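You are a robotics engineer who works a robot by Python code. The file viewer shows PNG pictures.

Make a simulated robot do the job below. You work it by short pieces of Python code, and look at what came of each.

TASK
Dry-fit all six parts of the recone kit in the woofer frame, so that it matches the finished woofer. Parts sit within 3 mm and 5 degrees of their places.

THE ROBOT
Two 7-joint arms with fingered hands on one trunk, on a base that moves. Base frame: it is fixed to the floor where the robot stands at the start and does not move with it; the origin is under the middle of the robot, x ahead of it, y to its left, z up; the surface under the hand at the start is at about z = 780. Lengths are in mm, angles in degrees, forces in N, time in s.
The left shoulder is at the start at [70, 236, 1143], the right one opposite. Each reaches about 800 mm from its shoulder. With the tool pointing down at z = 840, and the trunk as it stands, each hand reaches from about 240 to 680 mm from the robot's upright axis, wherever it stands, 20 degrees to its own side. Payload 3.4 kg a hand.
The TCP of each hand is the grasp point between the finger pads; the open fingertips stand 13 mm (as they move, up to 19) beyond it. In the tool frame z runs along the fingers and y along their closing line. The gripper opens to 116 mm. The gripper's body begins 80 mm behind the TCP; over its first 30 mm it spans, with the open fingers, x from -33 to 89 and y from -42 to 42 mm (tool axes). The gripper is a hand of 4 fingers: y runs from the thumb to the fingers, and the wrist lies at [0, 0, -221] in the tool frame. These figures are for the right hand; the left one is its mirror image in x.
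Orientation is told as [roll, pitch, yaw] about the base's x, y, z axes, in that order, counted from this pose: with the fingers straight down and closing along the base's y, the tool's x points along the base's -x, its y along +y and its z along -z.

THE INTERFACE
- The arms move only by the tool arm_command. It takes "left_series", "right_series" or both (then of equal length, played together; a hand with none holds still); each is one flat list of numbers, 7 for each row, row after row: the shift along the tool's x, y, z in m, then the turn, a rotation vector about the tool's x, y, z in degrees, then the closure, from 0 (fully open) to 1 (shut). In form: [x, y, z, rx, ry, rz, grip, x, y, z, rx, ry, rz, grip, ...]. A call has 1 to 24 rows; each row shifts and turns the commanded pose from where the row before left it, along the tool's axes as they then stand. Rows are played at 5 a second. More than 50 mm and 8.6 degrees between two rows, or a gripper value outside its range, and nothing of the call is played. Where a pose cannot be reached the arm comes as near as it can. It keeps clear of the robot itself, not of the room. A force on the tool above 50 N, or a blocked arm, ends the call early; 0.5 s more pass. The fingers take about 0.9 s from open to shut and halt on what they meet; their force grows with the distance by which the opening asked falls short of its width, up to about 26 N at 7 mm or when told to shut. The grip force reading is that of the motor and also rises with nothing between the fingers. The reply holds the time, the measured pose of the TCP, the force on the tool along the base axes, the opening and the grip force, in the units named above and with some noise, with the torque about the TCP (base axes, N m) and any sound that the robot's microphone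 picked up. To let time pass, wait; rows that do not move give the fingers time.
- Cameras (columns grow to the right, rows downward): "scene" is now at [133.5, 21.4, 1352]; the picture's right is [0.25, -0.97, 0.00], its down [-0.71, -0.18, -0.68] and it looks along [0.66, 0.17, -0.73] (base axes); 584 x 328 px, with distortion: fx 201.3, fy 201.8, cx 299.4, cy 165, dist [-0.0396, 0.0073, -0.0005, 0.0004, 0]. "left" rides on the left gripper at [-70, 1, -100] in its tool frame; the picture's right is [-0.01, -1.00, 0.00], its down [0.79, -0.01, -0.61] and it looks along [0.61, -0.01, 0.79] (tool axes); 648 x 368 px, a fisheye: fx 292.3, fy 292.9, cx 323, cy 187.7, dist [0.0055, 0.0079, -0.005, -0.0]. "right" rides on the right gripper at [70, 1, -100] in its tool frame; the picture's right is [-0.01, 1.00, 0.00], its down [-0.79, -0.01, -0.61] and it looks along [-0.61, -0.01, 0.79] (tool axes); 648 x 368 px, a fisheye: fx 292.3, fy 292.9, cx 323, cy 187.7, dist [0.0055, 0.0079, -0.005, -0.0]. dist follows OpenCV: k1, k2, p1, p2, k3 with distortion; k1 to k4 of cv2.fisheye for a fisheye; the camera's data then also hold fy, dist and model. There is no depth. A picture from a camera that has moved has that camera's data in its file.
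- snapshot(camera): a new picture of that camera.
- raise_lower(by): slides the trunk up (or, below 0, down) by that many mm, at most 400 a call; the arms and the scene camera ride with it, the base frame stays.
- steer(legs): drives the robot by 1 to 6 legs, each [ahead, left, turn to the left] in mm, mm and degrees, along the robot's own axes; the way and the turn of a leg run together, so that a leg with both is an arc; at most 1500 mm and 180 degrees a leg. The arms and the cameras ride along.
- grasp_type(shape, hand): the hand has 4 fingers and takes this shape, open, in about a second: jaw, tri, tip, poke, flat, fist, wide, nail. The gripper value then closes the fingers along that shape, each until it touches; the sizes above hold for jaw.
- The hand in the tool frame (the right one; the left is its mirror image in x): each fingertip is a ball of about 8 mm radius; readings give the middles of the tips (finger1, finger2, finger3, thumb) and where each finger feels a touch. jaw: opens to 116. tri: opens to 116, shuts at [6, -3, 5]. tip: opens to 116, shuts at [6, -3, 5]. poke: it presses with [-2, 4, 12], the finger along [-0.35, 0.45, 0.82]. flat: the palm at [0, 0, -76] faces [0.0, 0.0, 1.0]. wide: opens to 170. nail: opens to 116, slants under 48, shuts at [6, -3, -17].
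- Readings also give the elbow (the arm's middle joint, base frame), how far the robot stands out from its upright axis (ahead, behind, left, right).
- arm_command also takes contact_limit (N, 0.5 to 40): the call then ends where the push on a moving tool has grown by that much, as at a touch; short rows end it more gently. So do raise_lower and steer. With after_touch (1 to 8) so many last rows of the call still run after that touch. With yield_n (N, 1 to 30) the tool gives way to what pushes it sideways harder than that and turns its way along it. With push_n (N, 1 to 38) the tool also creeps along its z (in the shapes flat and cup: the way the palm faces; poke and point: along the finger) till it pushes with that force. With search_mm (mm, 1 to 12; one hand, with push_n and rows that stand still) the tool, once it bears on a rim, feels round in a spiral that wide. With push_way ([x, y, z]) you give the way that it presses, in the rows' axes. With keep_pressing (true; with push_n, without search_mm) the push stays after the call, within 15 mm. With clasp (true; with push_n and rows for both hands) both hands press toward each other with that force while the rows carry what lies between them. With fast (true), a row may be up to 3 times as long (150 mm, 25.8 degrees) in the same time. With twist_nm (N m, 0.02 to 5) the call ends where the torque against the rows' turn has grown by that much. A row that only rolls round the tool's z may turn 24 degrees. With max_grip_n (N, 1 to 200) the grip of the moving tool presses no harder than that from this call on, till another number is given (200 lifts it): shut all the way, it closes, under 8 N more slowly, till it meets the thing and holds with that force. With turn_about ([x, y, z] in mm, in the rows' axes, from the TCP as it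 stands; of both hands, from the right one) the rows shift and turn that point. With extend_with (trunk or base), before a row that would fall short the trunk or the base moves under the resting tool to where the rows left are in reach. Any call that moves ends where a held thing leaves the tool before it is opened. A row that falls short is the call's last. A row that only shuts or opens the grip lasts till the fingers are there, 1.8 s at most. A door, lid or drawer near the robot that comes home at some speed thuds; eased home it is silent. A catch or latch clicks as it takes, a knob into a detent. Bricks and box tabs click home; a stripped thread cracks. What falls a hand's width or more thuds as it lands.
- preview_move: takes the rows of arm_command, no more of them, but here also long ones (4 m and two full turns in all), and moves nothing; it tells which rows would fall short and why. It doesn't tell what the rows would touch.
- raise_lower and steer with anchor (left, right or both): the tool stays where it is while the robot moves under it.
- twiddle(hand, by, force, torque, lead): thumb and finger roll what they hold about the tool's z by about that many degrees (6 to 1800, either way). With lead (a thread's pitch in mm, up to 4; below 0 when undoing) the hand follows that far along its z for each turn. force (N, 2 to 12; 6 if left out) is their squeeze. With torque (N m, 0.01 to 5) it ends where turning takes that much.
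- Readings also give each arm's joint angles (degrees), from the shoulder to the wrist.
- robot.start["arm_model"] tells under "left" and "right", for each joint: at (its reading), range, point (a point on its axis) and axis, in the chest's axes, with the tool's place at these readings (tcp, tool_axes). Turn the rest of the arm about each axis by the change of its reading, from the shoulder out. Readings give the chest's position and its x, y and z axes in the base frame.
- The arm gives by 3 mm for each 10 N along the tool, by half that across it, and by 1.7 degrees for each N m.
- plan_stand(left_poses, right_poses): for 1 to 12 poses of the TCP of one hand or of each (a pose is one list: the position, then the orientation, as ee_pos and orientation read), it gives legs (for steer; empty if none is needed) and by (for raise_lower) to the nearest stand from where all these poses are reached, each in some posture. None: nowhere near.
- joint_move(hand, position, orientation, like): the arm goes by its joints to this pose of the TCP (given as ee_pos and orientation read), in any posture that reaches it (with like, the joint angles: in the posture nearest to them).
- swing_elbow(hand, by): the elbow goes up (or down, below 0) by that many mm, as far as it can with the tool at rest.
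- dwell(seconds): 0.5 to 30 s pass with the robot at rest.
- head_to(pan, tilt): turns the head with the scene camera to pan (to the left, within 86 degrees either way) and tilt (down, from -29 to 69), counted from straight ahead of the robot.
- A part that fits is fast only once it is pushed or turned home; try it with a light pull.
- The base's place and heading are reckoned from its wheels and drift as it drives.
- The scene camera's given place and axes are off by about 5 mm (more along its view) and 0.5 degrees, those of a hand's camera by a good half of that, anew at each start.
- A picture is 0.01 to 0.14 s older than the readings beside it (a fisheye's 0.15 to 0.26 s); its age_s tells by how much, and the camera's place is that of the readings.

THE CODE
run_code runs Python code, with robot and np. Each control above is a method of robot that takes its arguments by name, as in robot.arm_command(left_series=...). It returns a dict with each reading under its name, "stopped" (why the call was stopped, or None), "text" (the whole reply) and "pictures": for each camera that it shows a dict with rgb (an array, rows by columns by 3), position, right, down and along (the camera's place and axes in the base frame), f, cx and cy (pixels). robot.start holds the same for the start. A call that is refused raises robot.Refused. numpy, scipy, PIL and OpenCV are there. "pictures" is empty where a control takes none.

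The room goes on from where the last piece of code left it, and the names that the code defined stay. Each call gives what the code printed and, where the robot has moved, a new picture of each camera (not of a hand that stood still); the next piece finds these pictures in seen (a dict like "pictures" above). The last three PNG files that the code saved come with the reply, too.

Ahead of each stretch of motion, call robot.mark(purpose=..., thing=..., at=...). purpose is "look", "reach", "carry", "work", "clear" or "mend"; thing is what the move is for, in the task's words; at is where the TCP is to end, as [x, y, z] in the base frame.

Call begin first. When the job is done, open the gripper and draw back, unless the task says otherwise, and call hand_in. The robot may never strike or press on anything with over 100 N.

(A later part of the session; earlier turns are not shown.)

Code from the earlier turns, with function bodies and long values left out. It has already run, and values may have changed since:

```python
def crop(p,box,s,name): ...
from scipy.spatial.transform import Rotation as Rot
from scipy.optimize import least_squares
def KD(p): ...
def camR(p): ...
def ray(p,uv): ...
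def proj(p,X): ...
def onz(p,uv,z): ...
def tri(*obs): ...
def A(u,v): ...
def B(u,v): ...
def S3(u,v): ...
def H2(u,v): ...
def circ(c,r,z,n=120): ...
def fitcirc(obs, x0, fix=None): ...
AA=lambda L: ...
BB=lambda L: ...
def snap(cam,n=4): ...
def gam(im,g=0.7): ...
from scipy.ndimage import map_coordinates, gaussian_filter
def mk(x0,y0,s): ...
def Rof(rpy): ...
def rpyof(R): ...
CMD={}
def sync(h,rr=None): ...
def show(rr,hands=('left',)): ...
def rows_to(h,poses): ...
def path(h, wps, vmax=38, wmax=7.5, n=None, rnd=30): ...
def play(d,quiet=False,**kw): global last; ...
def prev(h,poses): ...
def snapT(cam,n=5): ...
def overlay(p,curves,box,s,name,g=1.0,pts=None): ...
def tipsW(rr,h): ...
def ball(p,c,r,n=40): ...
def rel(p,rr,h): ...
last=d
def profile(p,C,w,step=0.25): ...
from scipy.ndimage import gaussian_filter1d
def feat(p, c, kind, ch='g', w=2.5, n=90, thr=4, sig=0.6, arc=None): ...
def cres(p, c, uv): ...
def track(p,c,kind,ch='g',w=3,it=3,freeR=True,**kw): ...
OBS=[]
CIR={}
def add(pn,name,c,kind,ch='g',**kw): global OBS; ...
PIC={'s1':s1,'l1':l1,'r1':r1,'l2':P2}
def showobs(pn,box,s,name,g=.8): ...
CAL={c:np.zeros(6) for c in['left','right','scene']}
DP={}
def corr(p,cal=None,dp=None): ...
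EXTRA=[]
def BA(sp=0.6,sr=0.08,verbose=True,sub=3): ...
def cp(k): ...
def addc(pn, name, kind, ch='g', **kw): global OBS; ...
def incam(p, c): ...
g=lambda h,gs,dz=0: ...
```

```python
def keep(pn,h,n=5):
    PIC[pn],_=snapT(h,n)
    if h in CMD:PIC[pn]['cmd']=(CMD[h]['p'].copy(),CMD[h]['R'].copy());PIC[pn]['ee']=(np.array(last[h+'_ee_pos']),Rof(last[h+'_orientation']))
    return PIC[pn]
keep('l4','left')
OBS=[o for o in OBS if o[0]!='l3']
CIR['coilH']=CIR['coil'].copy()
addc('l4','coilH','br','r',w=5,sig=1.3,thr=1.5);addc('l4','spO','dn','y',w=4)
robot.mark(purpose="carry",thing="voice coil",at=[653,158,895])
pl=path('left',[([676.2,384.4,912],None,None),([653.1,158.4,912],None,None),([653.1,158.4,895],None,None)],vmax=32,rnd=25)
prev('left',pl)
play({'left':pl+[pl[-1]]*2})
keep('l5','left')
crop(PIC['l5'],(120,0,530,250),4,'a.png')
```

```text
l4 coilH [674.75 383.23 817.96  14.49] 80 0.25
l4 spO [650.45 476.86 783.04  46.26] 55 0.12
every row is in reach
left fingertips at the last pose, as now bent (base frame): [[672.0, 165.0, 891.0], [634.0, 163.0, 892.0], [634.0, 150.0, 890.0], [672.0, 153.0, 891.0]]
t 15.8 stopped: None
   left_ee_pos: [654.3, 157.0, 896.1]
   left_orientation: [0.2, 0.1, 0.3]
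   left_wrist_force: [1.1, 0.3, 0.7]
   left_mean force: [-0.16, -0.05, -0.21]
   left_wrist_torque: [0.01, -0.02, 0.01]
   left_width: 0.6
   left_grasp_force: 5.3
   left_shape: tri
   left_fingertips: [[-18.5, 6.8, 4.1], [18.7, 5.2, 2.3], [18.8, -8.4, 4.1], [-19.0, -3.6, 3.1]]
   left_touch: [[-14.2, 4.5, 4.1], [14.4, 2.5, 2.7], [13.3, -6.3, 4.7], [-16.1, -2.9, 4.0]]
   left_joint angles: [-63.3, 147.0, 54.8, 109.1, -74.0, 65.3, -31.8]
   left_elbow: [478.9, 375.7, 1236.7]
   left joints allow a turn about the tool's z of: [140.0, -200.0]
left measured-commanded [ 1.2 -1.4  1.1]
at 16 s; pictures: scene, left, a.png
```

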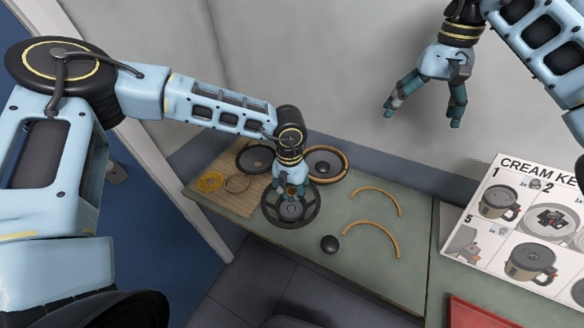

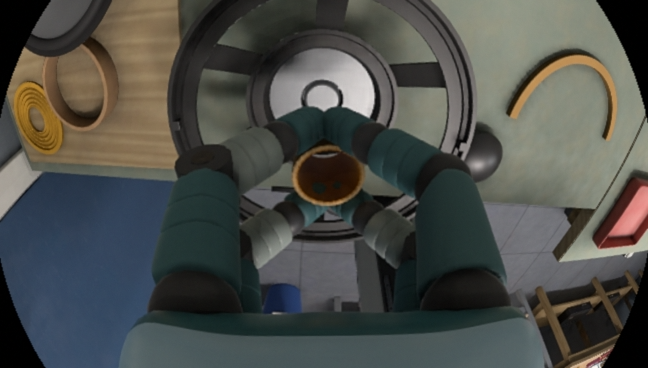

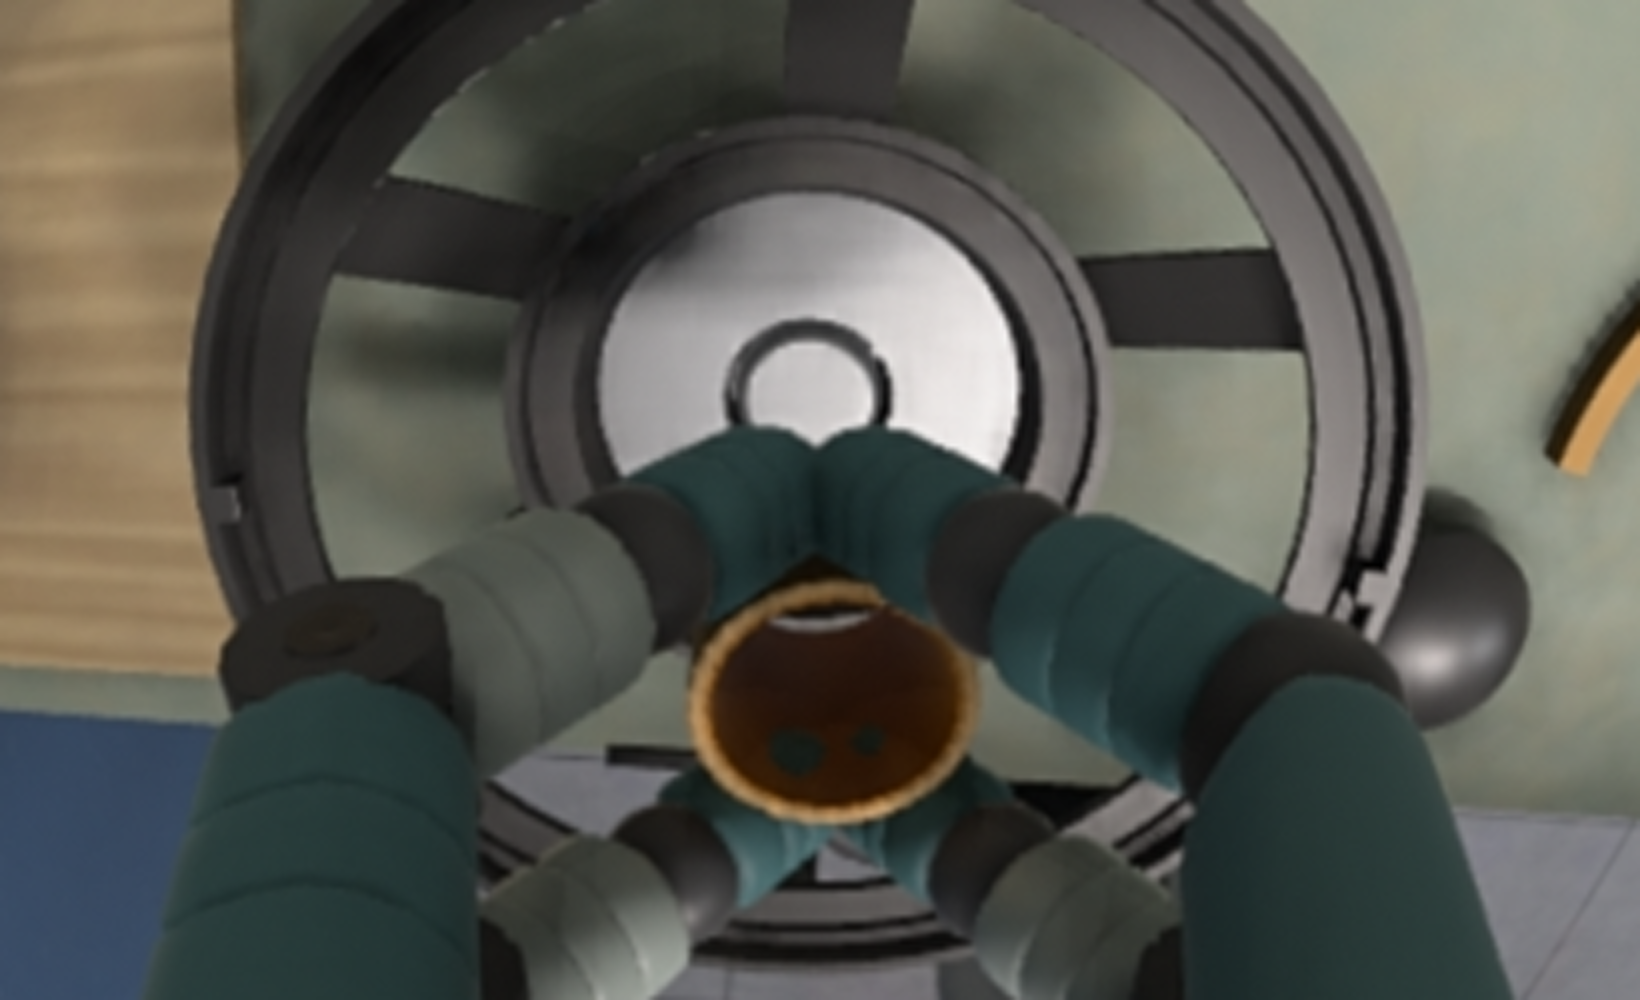

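```python
addc('l5','gap','dk',w=4,sig=1.6,thr=1.5,arc=[(-105,105)])
addc('l5','spO','dn','y',w=4);addc('l5','spI','up','y',w=3);addc('l5','ring','br','r',w=3,sig=1.2,thr=1)
OBS=[o for o in OBS if o[:2]!=('l4','coilH')]
BA(sp=1.0)
p5=cp('l5');p4=cp('l4')
c4,uv4,e=track(p4,[675,383,818,14.14],'br','r',w=4,sig=1.3,thr=1.5);print(c4,e,incam(p4,c4))
dz=p5['position'][2]-p4['position'][2]
c5,uv5,e=track(p5,[*(c4[:3]+p5['position']-p4['position']),14.14],'br','r',w=4,sig=1.3,thr=1.5);print(c5,e,incam(p5,c5))
print('gap rel cam',incam(p5,CIR['gap']))
for k in['l4','l5']:print(k,cp(k)['position']-PIC[k]['cmd'][0],PIC[k]['position']-PIC[k]['cmd'][0],PIC[k]['ee'][0]-PIC[k]['cmd'][0],Rot.from_matrix(camR(cp(k))).as_euler('xyz',degrees=True))
overlay(p4,[circ(c4,c4[3],c4[2],40),circ(c4,13.2,783,60),circ(c4,15,783,60)],(280,95,380,215),9,'a.png',.6)
overlay(p5,[circ(c5,c5[3],c5[2],40),circ(c5,13.2,783+dz,60),circ(CIR['gap'],CIR['gap'][3],CIR['gap'][2],40)],(280,65,380,215),8,'b.png',.6)
```

```text
l5 gap [653.56 157.69 803.35  12.68] 46 0.2
l5 spO [652.79 478.9  783.04  46.04] 75 0.3
l5 spI [652.86 479.25 782.39  15.55] 90 0.21
l5 ring [681.97 379.45 798.26  42.17] 72 0.27
cost 69.72359706099036
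left [-0.27  0.58 -0.29 -0.01  0.    0.18] +- [1.46 1.58 1.79 0.13 0.13 0.14]
right [-0.58  0.23  1.88 -0.03 -0.04 -0.18] +- [1.51 1.54 1.95 0.18 0.16 0.15]
scene [-0.78  0.27 -1.88 -0.37  0.04 -0.55] +- [2.21 2.32 2.4  0.21 0.19 0.17]
l1 [ 0.1   0.27 -0.52  0.05 -0.01 -0.  ]
l2 [-0.22  0.87  0.83  0.04  0.02 -0.06]
l4 [ 0.65 -0.94 -0.22 -0.02 -0.    0.  ]
l5 [-0.69 -0.12  0.1  -0.08 -0.01  0.05]
r1 [ 0.25 -0.15 -0.18 -0.01 -0.01  0.01]
s1 [-0.1   0.05  0.03 -0.02  0.01  0.01]
coil [676.02 382.08 818.81  14.09] +- [1.7  1.62 1.98 0.08]
coneH [792.54 361.43 783.39  14.5 ] +- [1.78 1.96 2.38 0.23]
coneI [792.84 361.2  813.99  63.41] +- [1.75 1.92 2.27 0.34]
finG [829.14 115.84 859.85  79.13] +- [1.65 1.46 2.05 0.4 ]
gap [653.18 156.58 804.31  12.72] +- [1.59 1.46 2.04 0.09]
ring [680.73 376.78 798.97  41.72] +- [1.71 1.63 2.01 0.15]
spI [652.44 474.23 783.6   15.43] +- [1.83 1.81 2.09 0.1 ]
spO [652.23 473.99 784.21  45.51] +- [1.82 1.8  2.08 0.18]
[675.62 381.79 818.    14.4 ] 0.2533613266684125 [-70.55  -2.23 -99.76]
[652.4  153.92 895.82  14.3 ] 0.3199107582178673 [-71.02  -2.83 -99.76]
gap rel cam [ -70.24   -0.17 -191.28]
l4 [ 69.97  -0.38 100.76] [ 69.6   0.3 100.4] [ 1.1 -0.5  0.7] [142.68   0.05 -89.3 ]
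l5 [ 70.32  -1.65 100.59] [71.3 -1.8 99.9] [ 1.2 -1.4  1.1] [142.55   0.07 -89.3 ]
at 16 s; pictures: a.png, b.png
```

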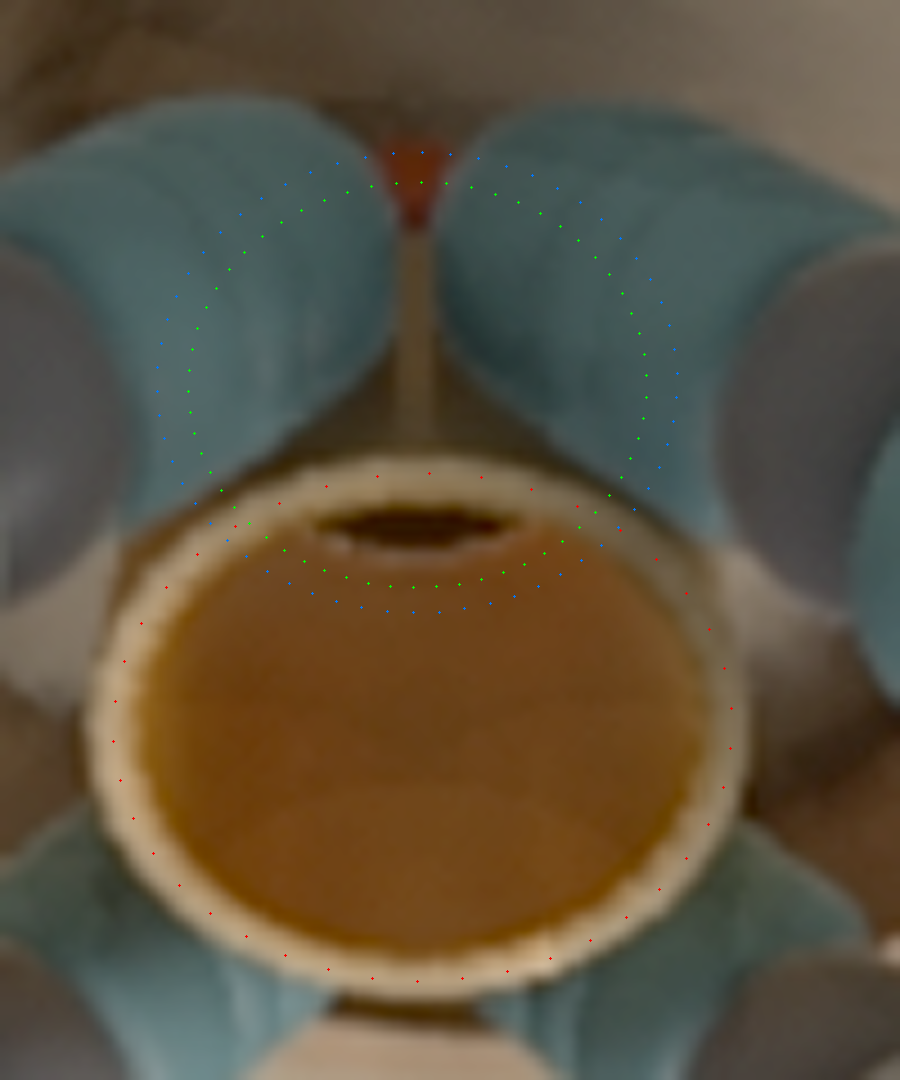

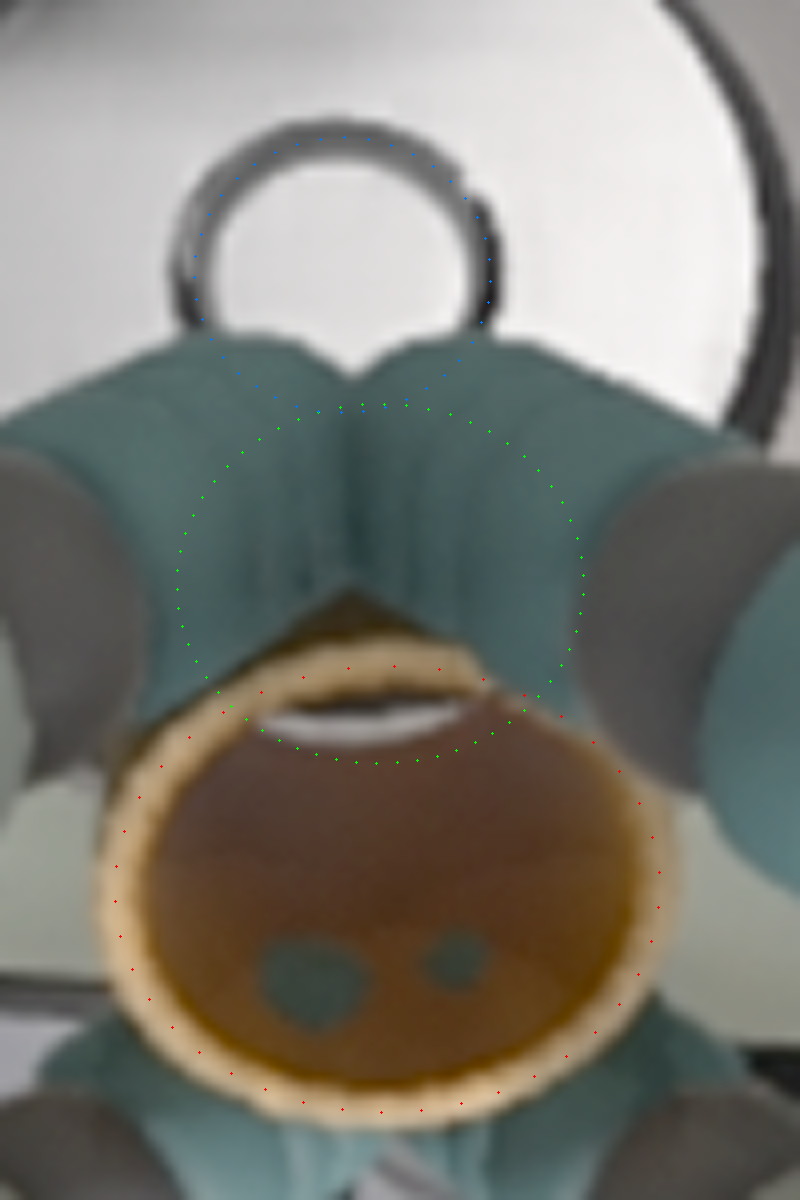

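```python
def lens(p,u0,u1,v0,v1,sign):
    g=p['rgb'].astype(float);pts=[]
    for u in range(u0,u1+1):
        ch=g[:,u,0] if sign>0 else g[:,u,2]
        vv=np.arange(v0,v1,.1);pr=map_coordinates(ch,[vv],order=3);d=np.gradient(gaussian_filter1d(pr,4))*sign
        pts.append((u,vv[d.argmax()],d.max()*10))
    return np.array(pts)
a4=lens(p4,317,335,153,160,1);a5=lens(p5,313,337,155,162,-1)
print(a4.T);print(a5.T)
c4,uv4,e=track(p4,[676,382,819.5,14.1],'br','r',w=2,sig=1.3,thr=1.5);print(c4,e)
c5,uv5,e=track(p5,[653,154,819.5+dz,14.1],'br','r',w=2,sig=1.3,thr=1.5,arc=[(-10,280)]);print(c5,e)
for p,a,z,c in[(p4,a4,782.5,c4),(p5,a5,782.5+dz,c5)]:
    s=least_squares(lambda x:cres(p,np.array([x[0],x[1],z,12.]),a[:,:2]),c[:2],loss='cauchy',f_scale=.3);print('bottom',s.x,'minus top',s.x-c[:2],'rel cam',s.x-p['position'][:2],np.std(s.fun))
# gap edges
ci,uv,e=track(p5,[653.2,156.6,804.3,11.4],'dn',w=1.5,arc=[(-100,100)]);print('pole',ci,e,len(uv))
co,uv,e=track(p5,[653.2,156.6,804.3,14.5],'up',w=1.5,arc=[(-100,100)]);print('gap outer',co,e,len(uv))
crop(gam(p5['rgb'],.6),(160,0,490,250),5,'a.png')
```

```text
[[317.   318.   319.   320.   321.   322.   323.   324.   325.   326.   327.   328.   329.   330.   331.   332.   333.   334.   335.  ]
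 [154.1  154.3  154.5  154.8  155.1  155.5  155.5  155.5  155.5  155.5  155.5  155.5  155.5  155.3  154.6  154.3  154.3  154.2  154.1 ]
 [ 25.26  29.33  19.85  20.05  20.58  26.31  28.91  27.15  26.9   26.1   26.02  26.08  25.36  21.69  21.08  25.63  27.08  28.7   23.98]]
[[313.   314.   315.   316.   317.   318.   319.   320.   321.   322.   323.   324.   325.   326.   327.   328.   329.   330.   331.   332.   333.   334.
  335.   336.   337.  ]
 [156.   156.   156.1  156.4  156.9  157.1  157.2  157.1  157.3  157.3  157.2  157.3  157.2  157.2  157.2  157.   156.6  156.2  156.   155.9  155.9  155.7
  155.6  155.5  155.5 ]
 [ 29.04  37.    38.35  35.5   37.46  39.    37.3   35.76  35.49  36.55  36.82  38.48  38.76  38.11  36.65  35.84  36.49  39.03  43.11  42.83  38.24  29.15
   17.49  12.75   5.61]]
[676.68 381.82 819.5   14.18] 0.25334251251538775
[653.45 153.98 897.32  14.08] 0.31105400948455375
bottom [676.81 381.85] minus top [0.13 0.02] rel cam [-69.35  -2.18] 0.17921919834523953
bottom [652.46 156.03] minus top [-1.    2.05] rel cam [-70.97  -0.72] 0.515684246085548
pole [652.78 156.82 804.3   10.99] 0.14405026046998534 51
gap outer [653.21 157.14 804.3   14.47] 0.13850255137502035 50
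at 16 s; pictures: a.png
```

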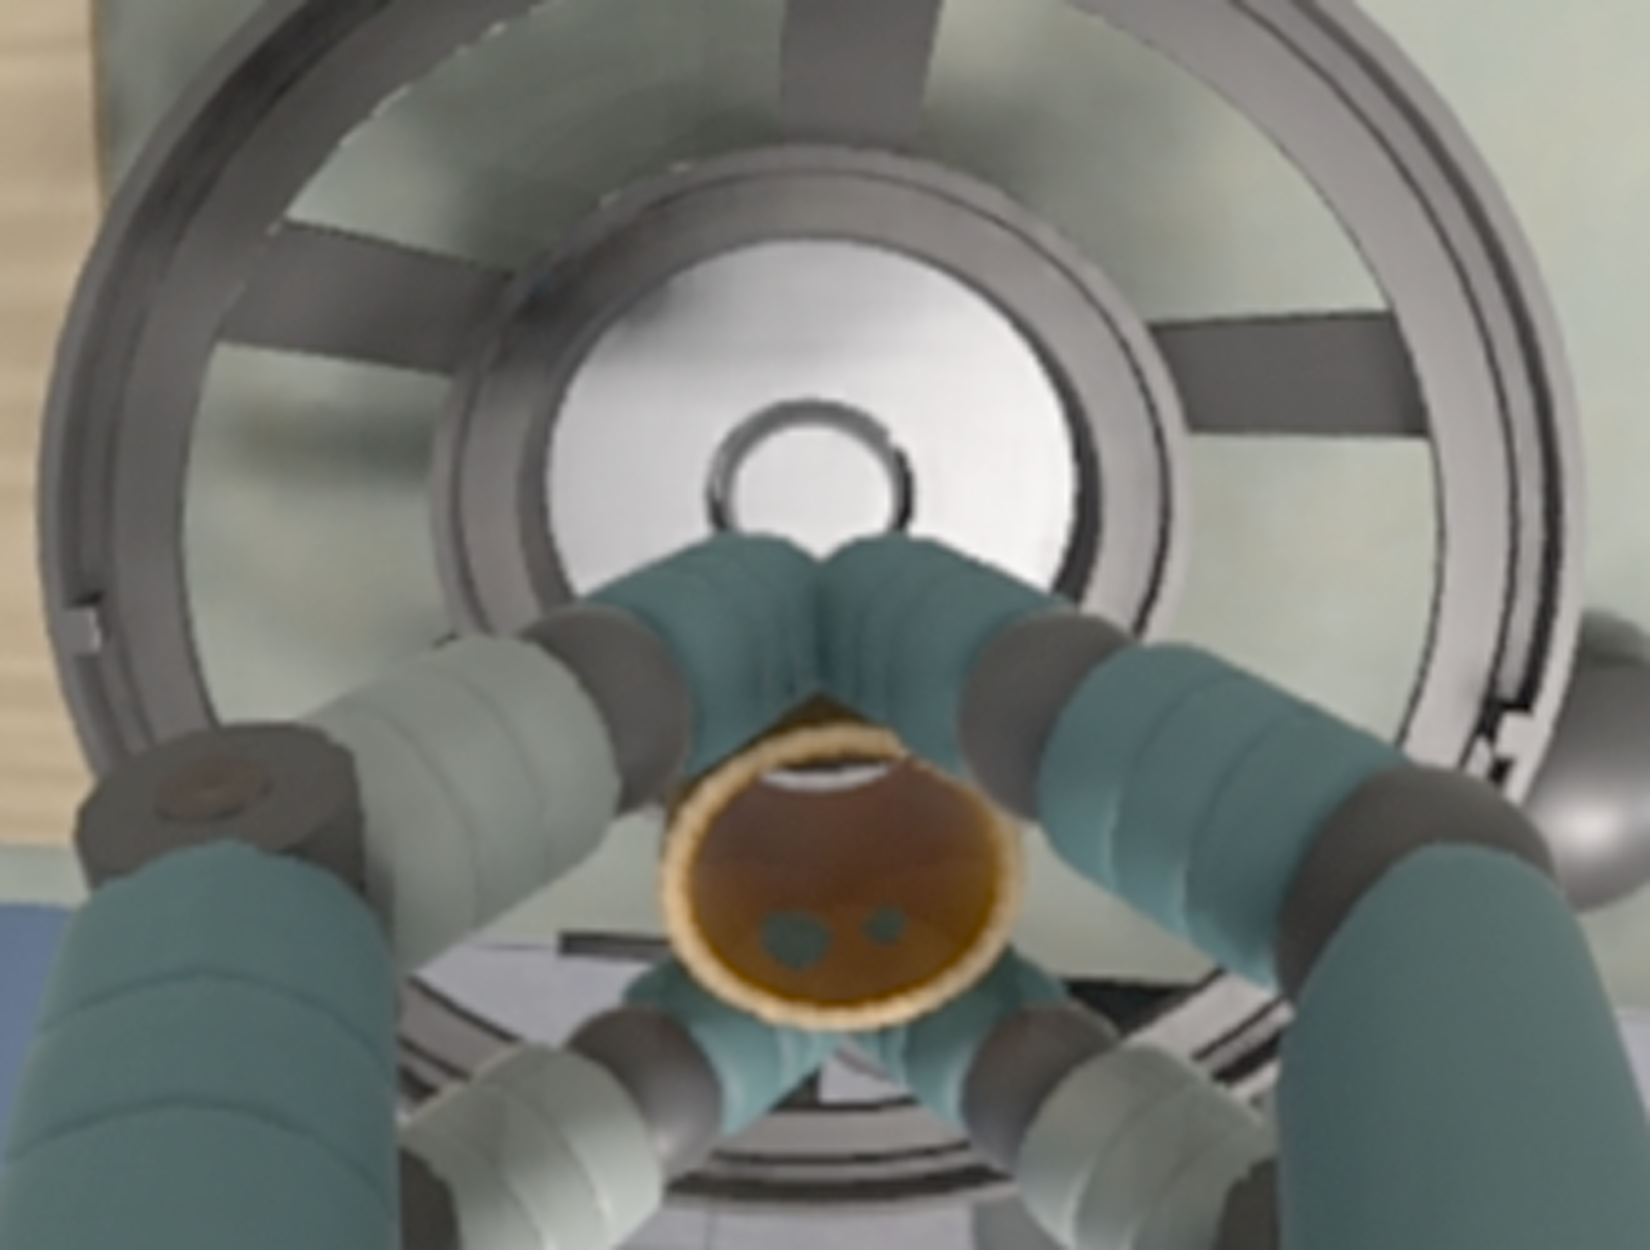

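```python
f5=mk(160,0,5)
FC=np.array([653.0,157.0])
def conc(p,uv,z,r,c=None):
    c=FC if c is None else c
    s=least_squares(lambda x:cres(p,np.array([c[0],c[1],x[0],x[1]]),np.array(uv)),[z,r]);return s.x,np.abs(s.fun).max()
print('lip inner line',conc(p5,f5([(452,520),(820,172),(1170,500),(1050,260),(560,275),(1160,620)]),815,45))
print('landing outer',conc(p5,f5([(430,520),(820,143),(1191,500),(1080,250)]),815,48))
print('landing inner',conc(p5,f5([(518,500),(820,238),(1101,500),(1090,580),(530,590)]),813,37))
print('plate edge',conc(p5,f5([(548,500),(1075,490),(565,590)]),804,37))
print('rim inner',conc(p5,f5([(183,530),(1442,520),(1400,335),(1200,60),(440,60),(215,720),(830,1105)]),850,67))
print('rim step1',conc(p5,f5([(112,560),(1513,560),(1420,220),(830,1158),(1300,70)]),850,76))
print('rim outer',conc(p5,f5([(38,520),(1586,530),(1450,110),(200,90),(830,1212)]),858,86))
print('rim lip inner',conc(p5,f5([(1563,560),(1470,180),(830,1197),(60,520)]),858,83))
print('pins',onz(p5,f5([(85,628),(1505,733)]),858))
axis=np.array([1.1,-2.05,37]);axis/=np.linalg.norm(axis)
rv=np.cross(axis,[0,0,1.]);Rd=Rot.from_rotvec(rv).as_matrix()
bot=np.array([652.46,156.03,860.3]);off=Rd@(CMD['left']['p']-bot);Rins=Rd@CMD['left']['R']
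tgt=np.array([*FC,809.5])+off;print(tgt,rpyof(Rins))
robot.mark(purpose="carry",thing="voice coil",at=[float(tgt[0]),float(tgt[1]),float(tgt[2]-14)])
pl=path('left',[(tgt,rpyof(Rins),None)],vmax=18)
play({'left':pl+[pl[-1]]*2})
keep('l6','left');crop(gam(PIC['l6']['rgb'],.6),(160,0,490,250),5,'a.png')
```

```text
lip inner line (array([819.94,  46.96]), np.float64(1.192293324223294))
landing outer (array([815.69,  50.41]), np.float64(0.24436344941414834))
landing inner (array([814.93,  38.53]), np.float64(0.4248455265623465))
plate edge (array([810.55,  35.47]), np.float64(0.23860593092303356))
rim inner (array([844.98,  74.07]), np.float64(1.6417850055645695))
rim step1 (array([850.75,  80.16]), np.float64(1.2322711275690517))
rim outer (array([854.21,  87.81]), np.float64(1.6663456162415171))
rim lip inner (array([851.75,  86.62]), np.float64(0.5385669710498747))
pins [[660.74 237.71 858.  ]
 [649.16  76.73 858.  ]]
[652.61 161.28 844.02] [-3.17 -1.7   0.05]
t 17.5 stopped: None
   left_ee_pos: [652.7, 161.3, 845.1]
   left_orientation: [-3.0, -1.7, 0.3]
   left_wrist_force: [0.1, 0.2, -0.8]
   left_mean force: [-0.18, 0.13, -0.22]
   left_wrist_torque: [0.0, -0.02, 0.0]
   left_width: 0.6
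   left_grasp_force: 6.1
   left_shape: tri
   left_fingertips: [[-18.5, 6.8, 4.1], [18.7, 5.2, 2.3], [18.8, -8.4, 4.1], [-19.0, -3.6, 3.1]]
   left_touch: [[-13.5, 5.4, 4.5], [14.0, 3.2, 3.0], [14.4, -5.4, 4.4], [-16.5, -1.9, 4.7]]
   left_joint angles: [-66.6, 146.4, 48.9, 110.4, -79.6, 54.7, -30.7]
   left_elbow: [483.6, 380.6, 1222.2]
   left joints allow a turn about the tool's z of: [0.0, 0.0]
left measured-commanded [0.09 0.02 1.08]
at 17 s; pictures: scene, left, a.png
```

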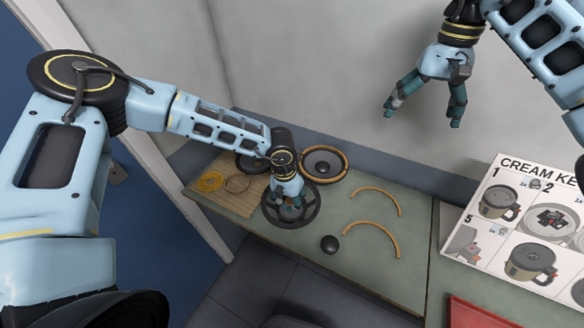

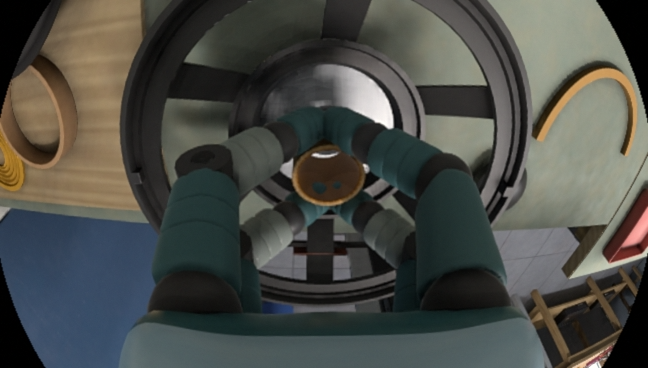

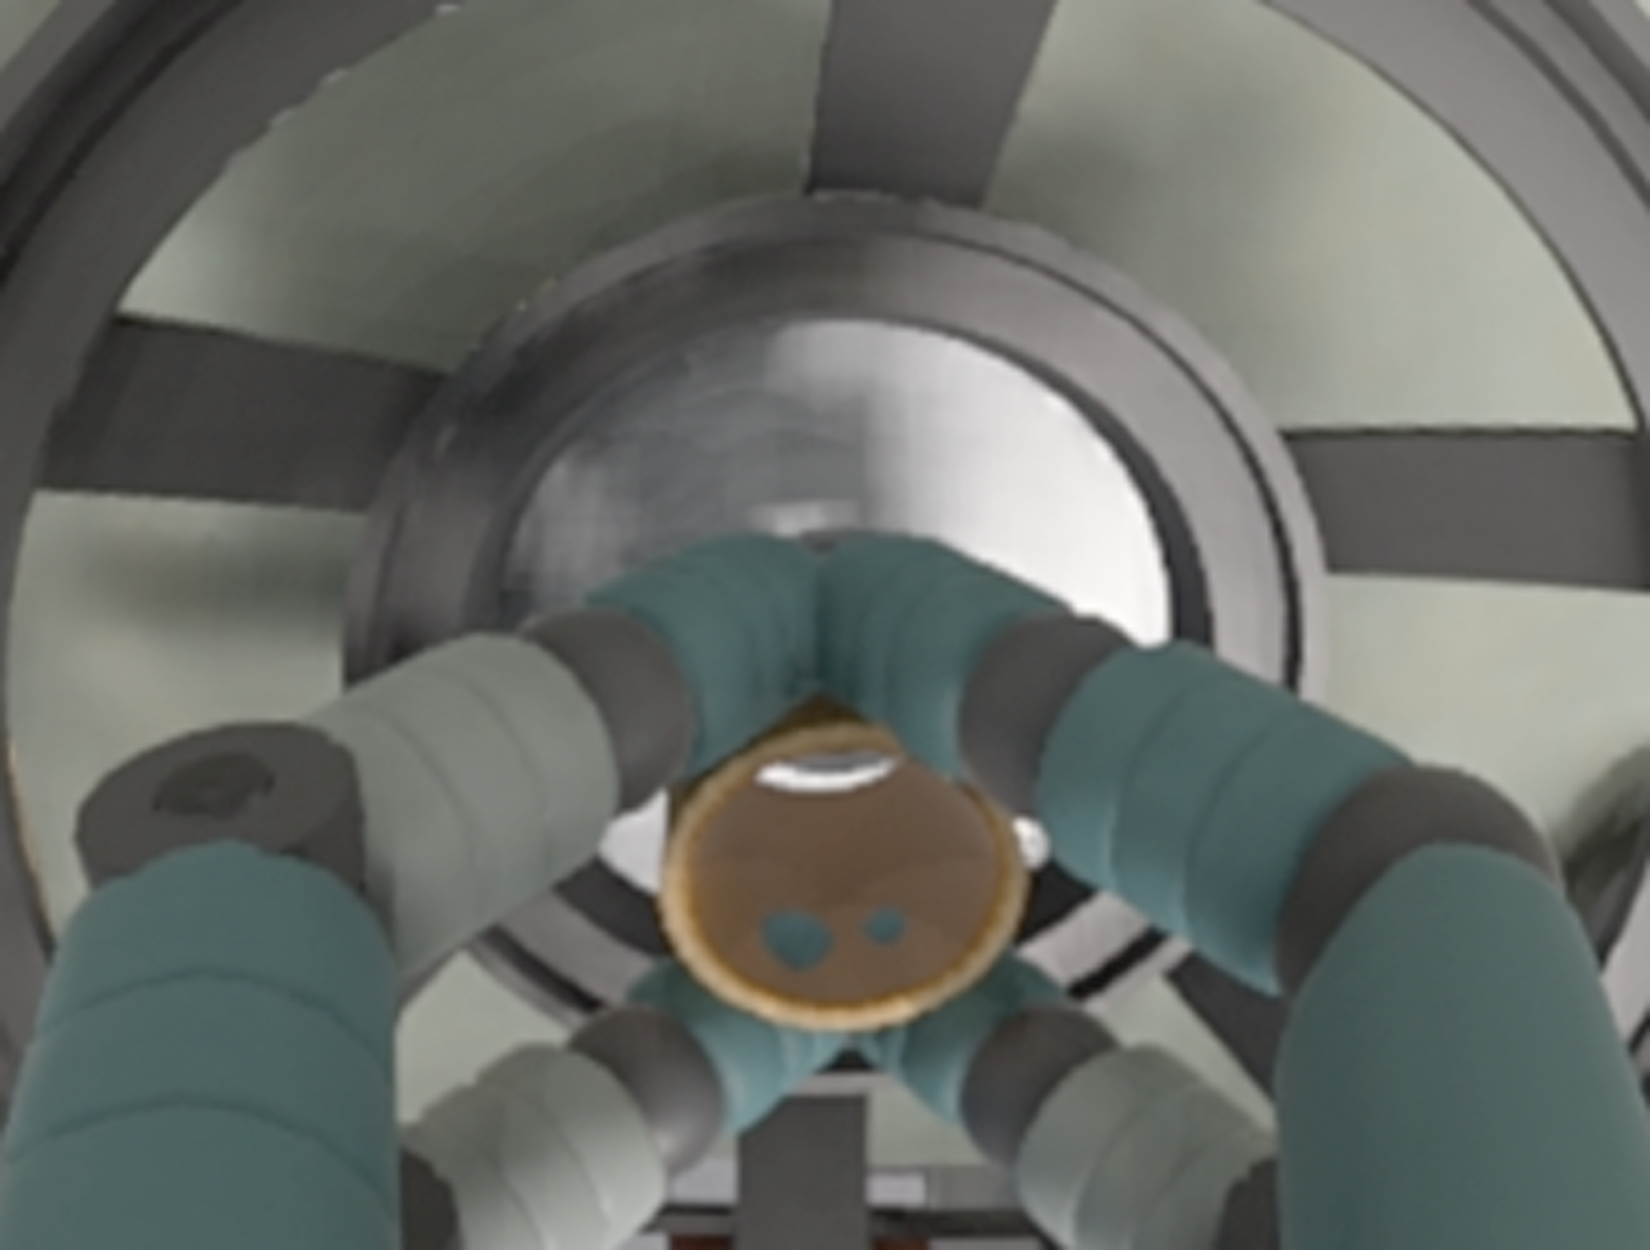

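```python
CIR['landO']=np.array([653,157,815.7,50.4]);CIR['rimI']=np.array([653,157,845,74.]);CIR['rimO']=np.array([653,157,854,87.8]);CIR['lipL']=np.array([653,157,816,47.5])
def trk(pn,name,kind,ch='g',**kw):return addc(pn,name,kind,ch,**kw)
for k in['l5','l6']:
    addc(k,'landO','up',w=3,thr=5,arc=[(-80,80)]);addc(k,'rimI','dn',w=4,thr=8,arc=[(-100,100)])
addc('l1','landO','up',w=2,thr=8);addc('l1','rimI','dn',w=2,thr=8)
addc('l6','ring','br','r',w=3,sig=1.2,thr=1)
EXTRA[:]=[lambda ca,dp,ci,Q:np.concatenate([(ci[n][:2]-ci['gap'][:2])/.3 for n in['landO','rimI']])]
BA(sp=1.0)
p5=cp('l5');p6=cp('l6')
tocam=lambda p,X:(np.array(X)-p['position'])@camR(p)
fromcam=lambda p,X:p['position']+camR(p)@np.array(X)
dz=p5['position'][2]-cp('l4')['position'][2]
c5,_,e=track(p5,[653.4,154,819.5+dz,14.1],'br','r',w=2,sig=1.3,thr=1.5,arc=[(-10,280)])
s=least_squares(lambda x:cres(p5,np.array([x[0],x[1],782.5+dz,12.]),a5[:,:2]),c5[:2],loss='cauchy',f_scale=.3)
botc=tocam(p5,[*s.x,782.5+dz]);topc=tocam(p5,c5[:3])
print('bottom now',fromcam(p6,botc),'top',fromcam(p6,topc),'gap',CIR['gap'])
G=CIR['gap']
overlay(p6,[circ(G,11,G[2],60),circ(G,14.5,G[2],60),circ(fromcam(p6,botc),12,fromcam(p6,botc)[2],60)],(290,95,365,175),14,'a.png',.7)
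showobs('l6',(100,0,550,310),3,'b.png')
```

```text
l5 landO [653.  157.  815.7  50.4] 2 9
l5 rimI [652.72 157.12 845.    73.53] 27 0.16
l6 landO [653.  157.  815.7  50.4] 4 9
l6 rimI [652.11 157.31 845.    74.03] 27 0.14
l1 landO [653.07 155.28 815.7   48.32] 49 0.29
l1 rimI [653.33 155.85 845.    72.68] 32 0.18
l6 ring [681.05 378.3  798.97  42.2 ] 56 0.24
cost 91.25320553472153
left [-0.08  0.61 -0.18  0.04  0.05  0.19] +- [1.43 1.57 1.77 0.12 0.11 0.13]
right [-0.36  0.17  1.89 -0.07 -0.05 -0.2 ] +- [1.47 1.52 1.94 0.18 0.15 0.15]
scene [-0.74 -0.16 -1.28 -0.39  0.04 -0.6 ] +- [2.19 2.31 2.34 0.21 0.19 0.17]
l1 [-0.01  0.37 -0.49  0.05  0.01 -0.02]
l2 [-0.15  0.92  1.06  0.02  0.02 -0.06]
l4 [ 0.77 -0.99 -0.07 -0.02  0.    0.  ]
l5 [-0.79 -0.17 -0.12 -0.01 -0.02  0.02]
l6 [-0.01 -0.13 -0.12 -0.07 -0.01  0.04]
r1 [ 0.23 -0.08 -0.19 -0.02 -0.01  0.01]
s1 [-0.05  0.07  0.05 -0.02  0.01  0.01]
coil [676.14 381.76 818.86  14.09] +- [1.69 1.59 1.94 0.07]
coneH [792.59 361.19 783.5   14.48] +- [1.76 1.94 2.35 0.23]
coneI [792.87 360.96 814.1   63.35] +- [1.74 1.9  2.24 0.33]
finG [829.12 115.73 860.23  79.04] +- [1.63 1.43 2.01 0.39]
gap [653.51 156.56 804.86  12.68] +- [1.57 1.43 1.98 0.09]
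landO [653.98 157.68 818.68  48.74] +- [1.58 1.44 2.02 0.26]
rimI [653.59 156.9  847.    72.43] +- [1.59 1.42 1.96 0.38]
ring [680.87 376.43 799.    41.74] +- [1.7  1.59 1.97 0.13]
spI [652.56 473.87 783.56  15.42] +- [1.81 1.76 2.04 0.1 ]
spO [652.35 473.62 784.19  45.49] +- [1.81 1.75 2.03 0.17]
bottom now [651.37 159.09 809.68] top [651.08 159.11 846.74] gap [653.51 156.56 804.86  12.68]
at 17 s; pictures: a.png, b.png
```

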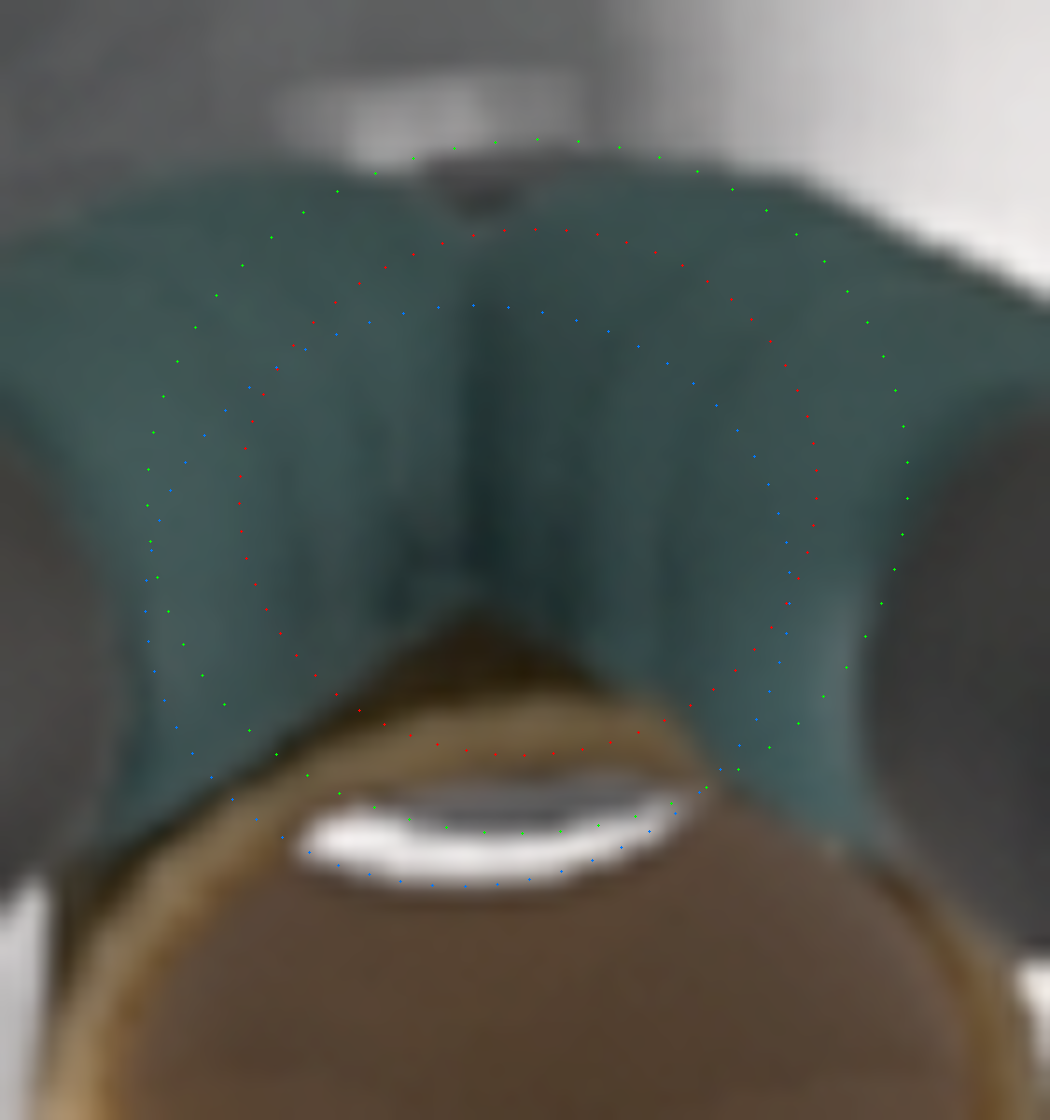

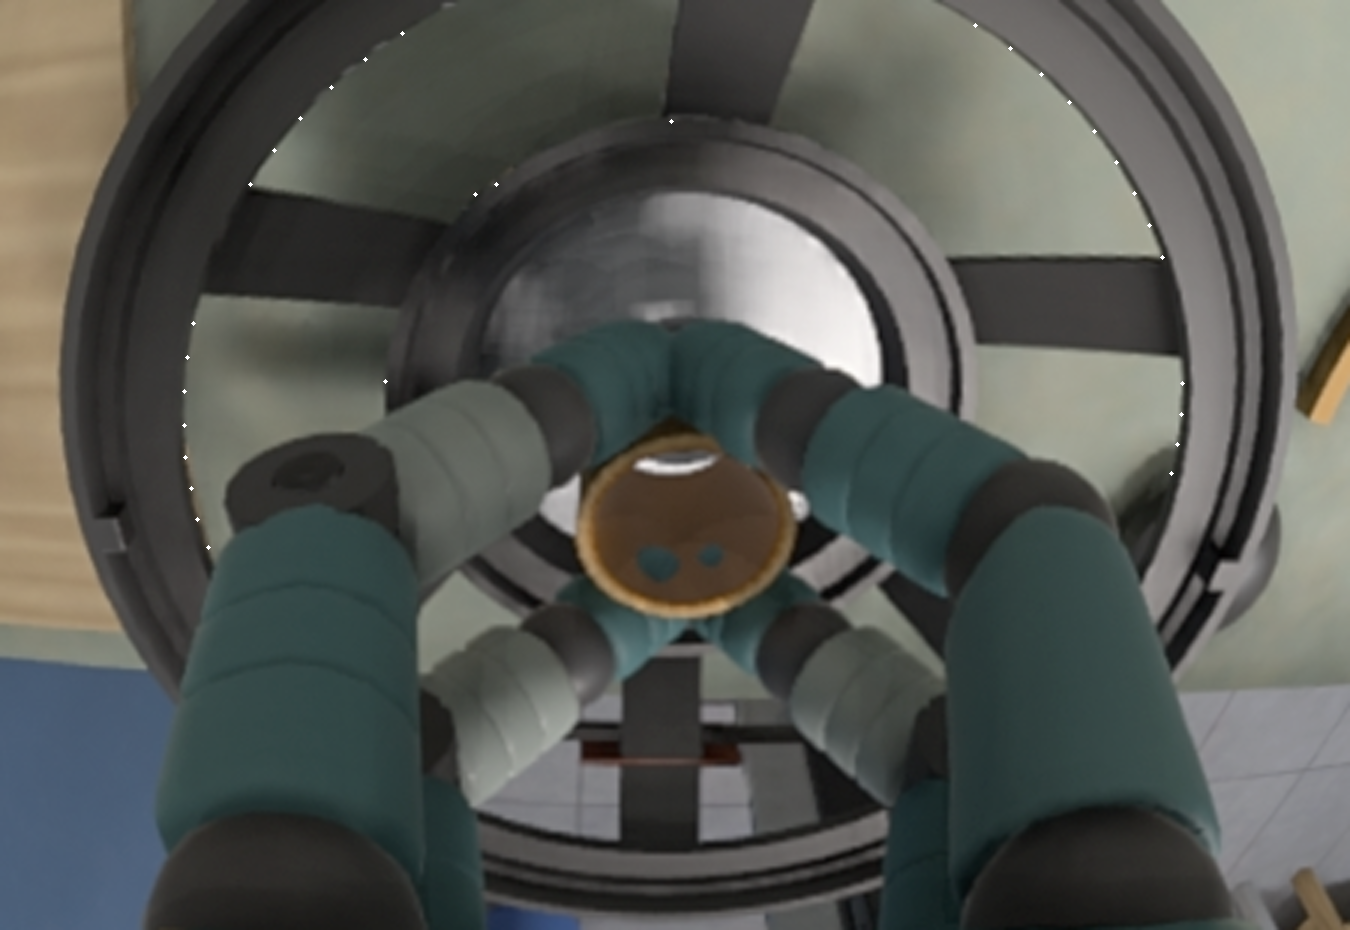

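```python
OBS=[o for o in OBS if o[1]!='landO'];EXTRA[:]=[lambda ca,dp,ci,Q:np.concatenate([(ci[n][:2]-ci['gap'][:2])/.3 for n in['rimI']])]
def nudge(h,d,n=2,hold=2,quiet=False,**kw):
    p=CMD[h]['p'];d=np.array(d,float)
    pl=[(p+d*(i+1)/n,CMD[h]['R'].copy(),CMD[h]['g']) for i in range(n)]
    return play({h:pl+[pl[-1]]*hold},quiet=quiet,**kw)
nudge('left',[1.9,-2.2,-2.0])
keep('l7','left')
addc('l7','rimI','dn',w=4,thr=8,arc=[(-100,100)]);addc('l7','ring','br','r',w=3,sig=1.2,thr=1)
BA(sp=1.0,verbose=False)
p7=cp('l7');G=CIR['gap']
print(DP['l7'],'bottom now',fromcam(p7,botc),'top',fromcam(p7,topc),'gap',G,CIR['rimI'])
overlay(p7,[circ(G,11,G[2],60),circ(G,14.5,G[2],60),circ(fromcam(p7,botc),12,fromcam(p7,botc)[2],60)],(290,95,365,175),14,'a.png',.7)
```

```text
t 18.0 stopped: None
   left_ee_pos: [652.7, 161.2, 844.6]
   left_orientation: [-3.0, -1.7, 0.3]
   left_wrist_force: [-0.8, 0.1, -0.3]
   left_wrist_torque: [0.01, 0.0, 0.01]
   left_width: 0.6
   left_grasp_force: 5.9
   left_shape: tri
   left_fingertips: [[-18.5, 6.8, 4.1], [18.7, 5.2, 2.3], [18.8, -8.4, 4.1], [-19.0, -3.6, 3.1]]
   left_touch: [[-14.0, 4.8, 4.3], [14.6, 3.3, 3.1], [13.9, -6.4, 3.5], [-15.4, -1.8, 4.3]]
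   left_joint angles: [-66.6, 146.4, 48.8, 110.3, -79.6, 54.7, -30.7]
   left_elbow: [483.6, 380.6, 1222.2]
   left hand out of reach, approached as far as the arm can: row 2 (row 2: joint 1, 2 at its end (1 is at the shoulder); short by 4.0 mm and 0.0 degrees)
   left joints allow a turn about the tool's z of: [140.0, -200.0]
left measured-commanded [-1.81  2.12  2.58]
l7 rimI [653.78 157.21 847.    72.27] 26 0.15
l7 ring [681.25 377.21 799.    42.02] 55 0.23
cost 83.14138365834884
[-0.   -0.03  0.09 -0.06 -0.01  0.04] bottom now [651.54 159.09 809.33] top [651.21 159.11 846.4 ] gap [653.5  156.53 804.56  12.7 ] [653.57 156.98 846.59  72.64]
at 18 s; pictures: scene, a.png
```

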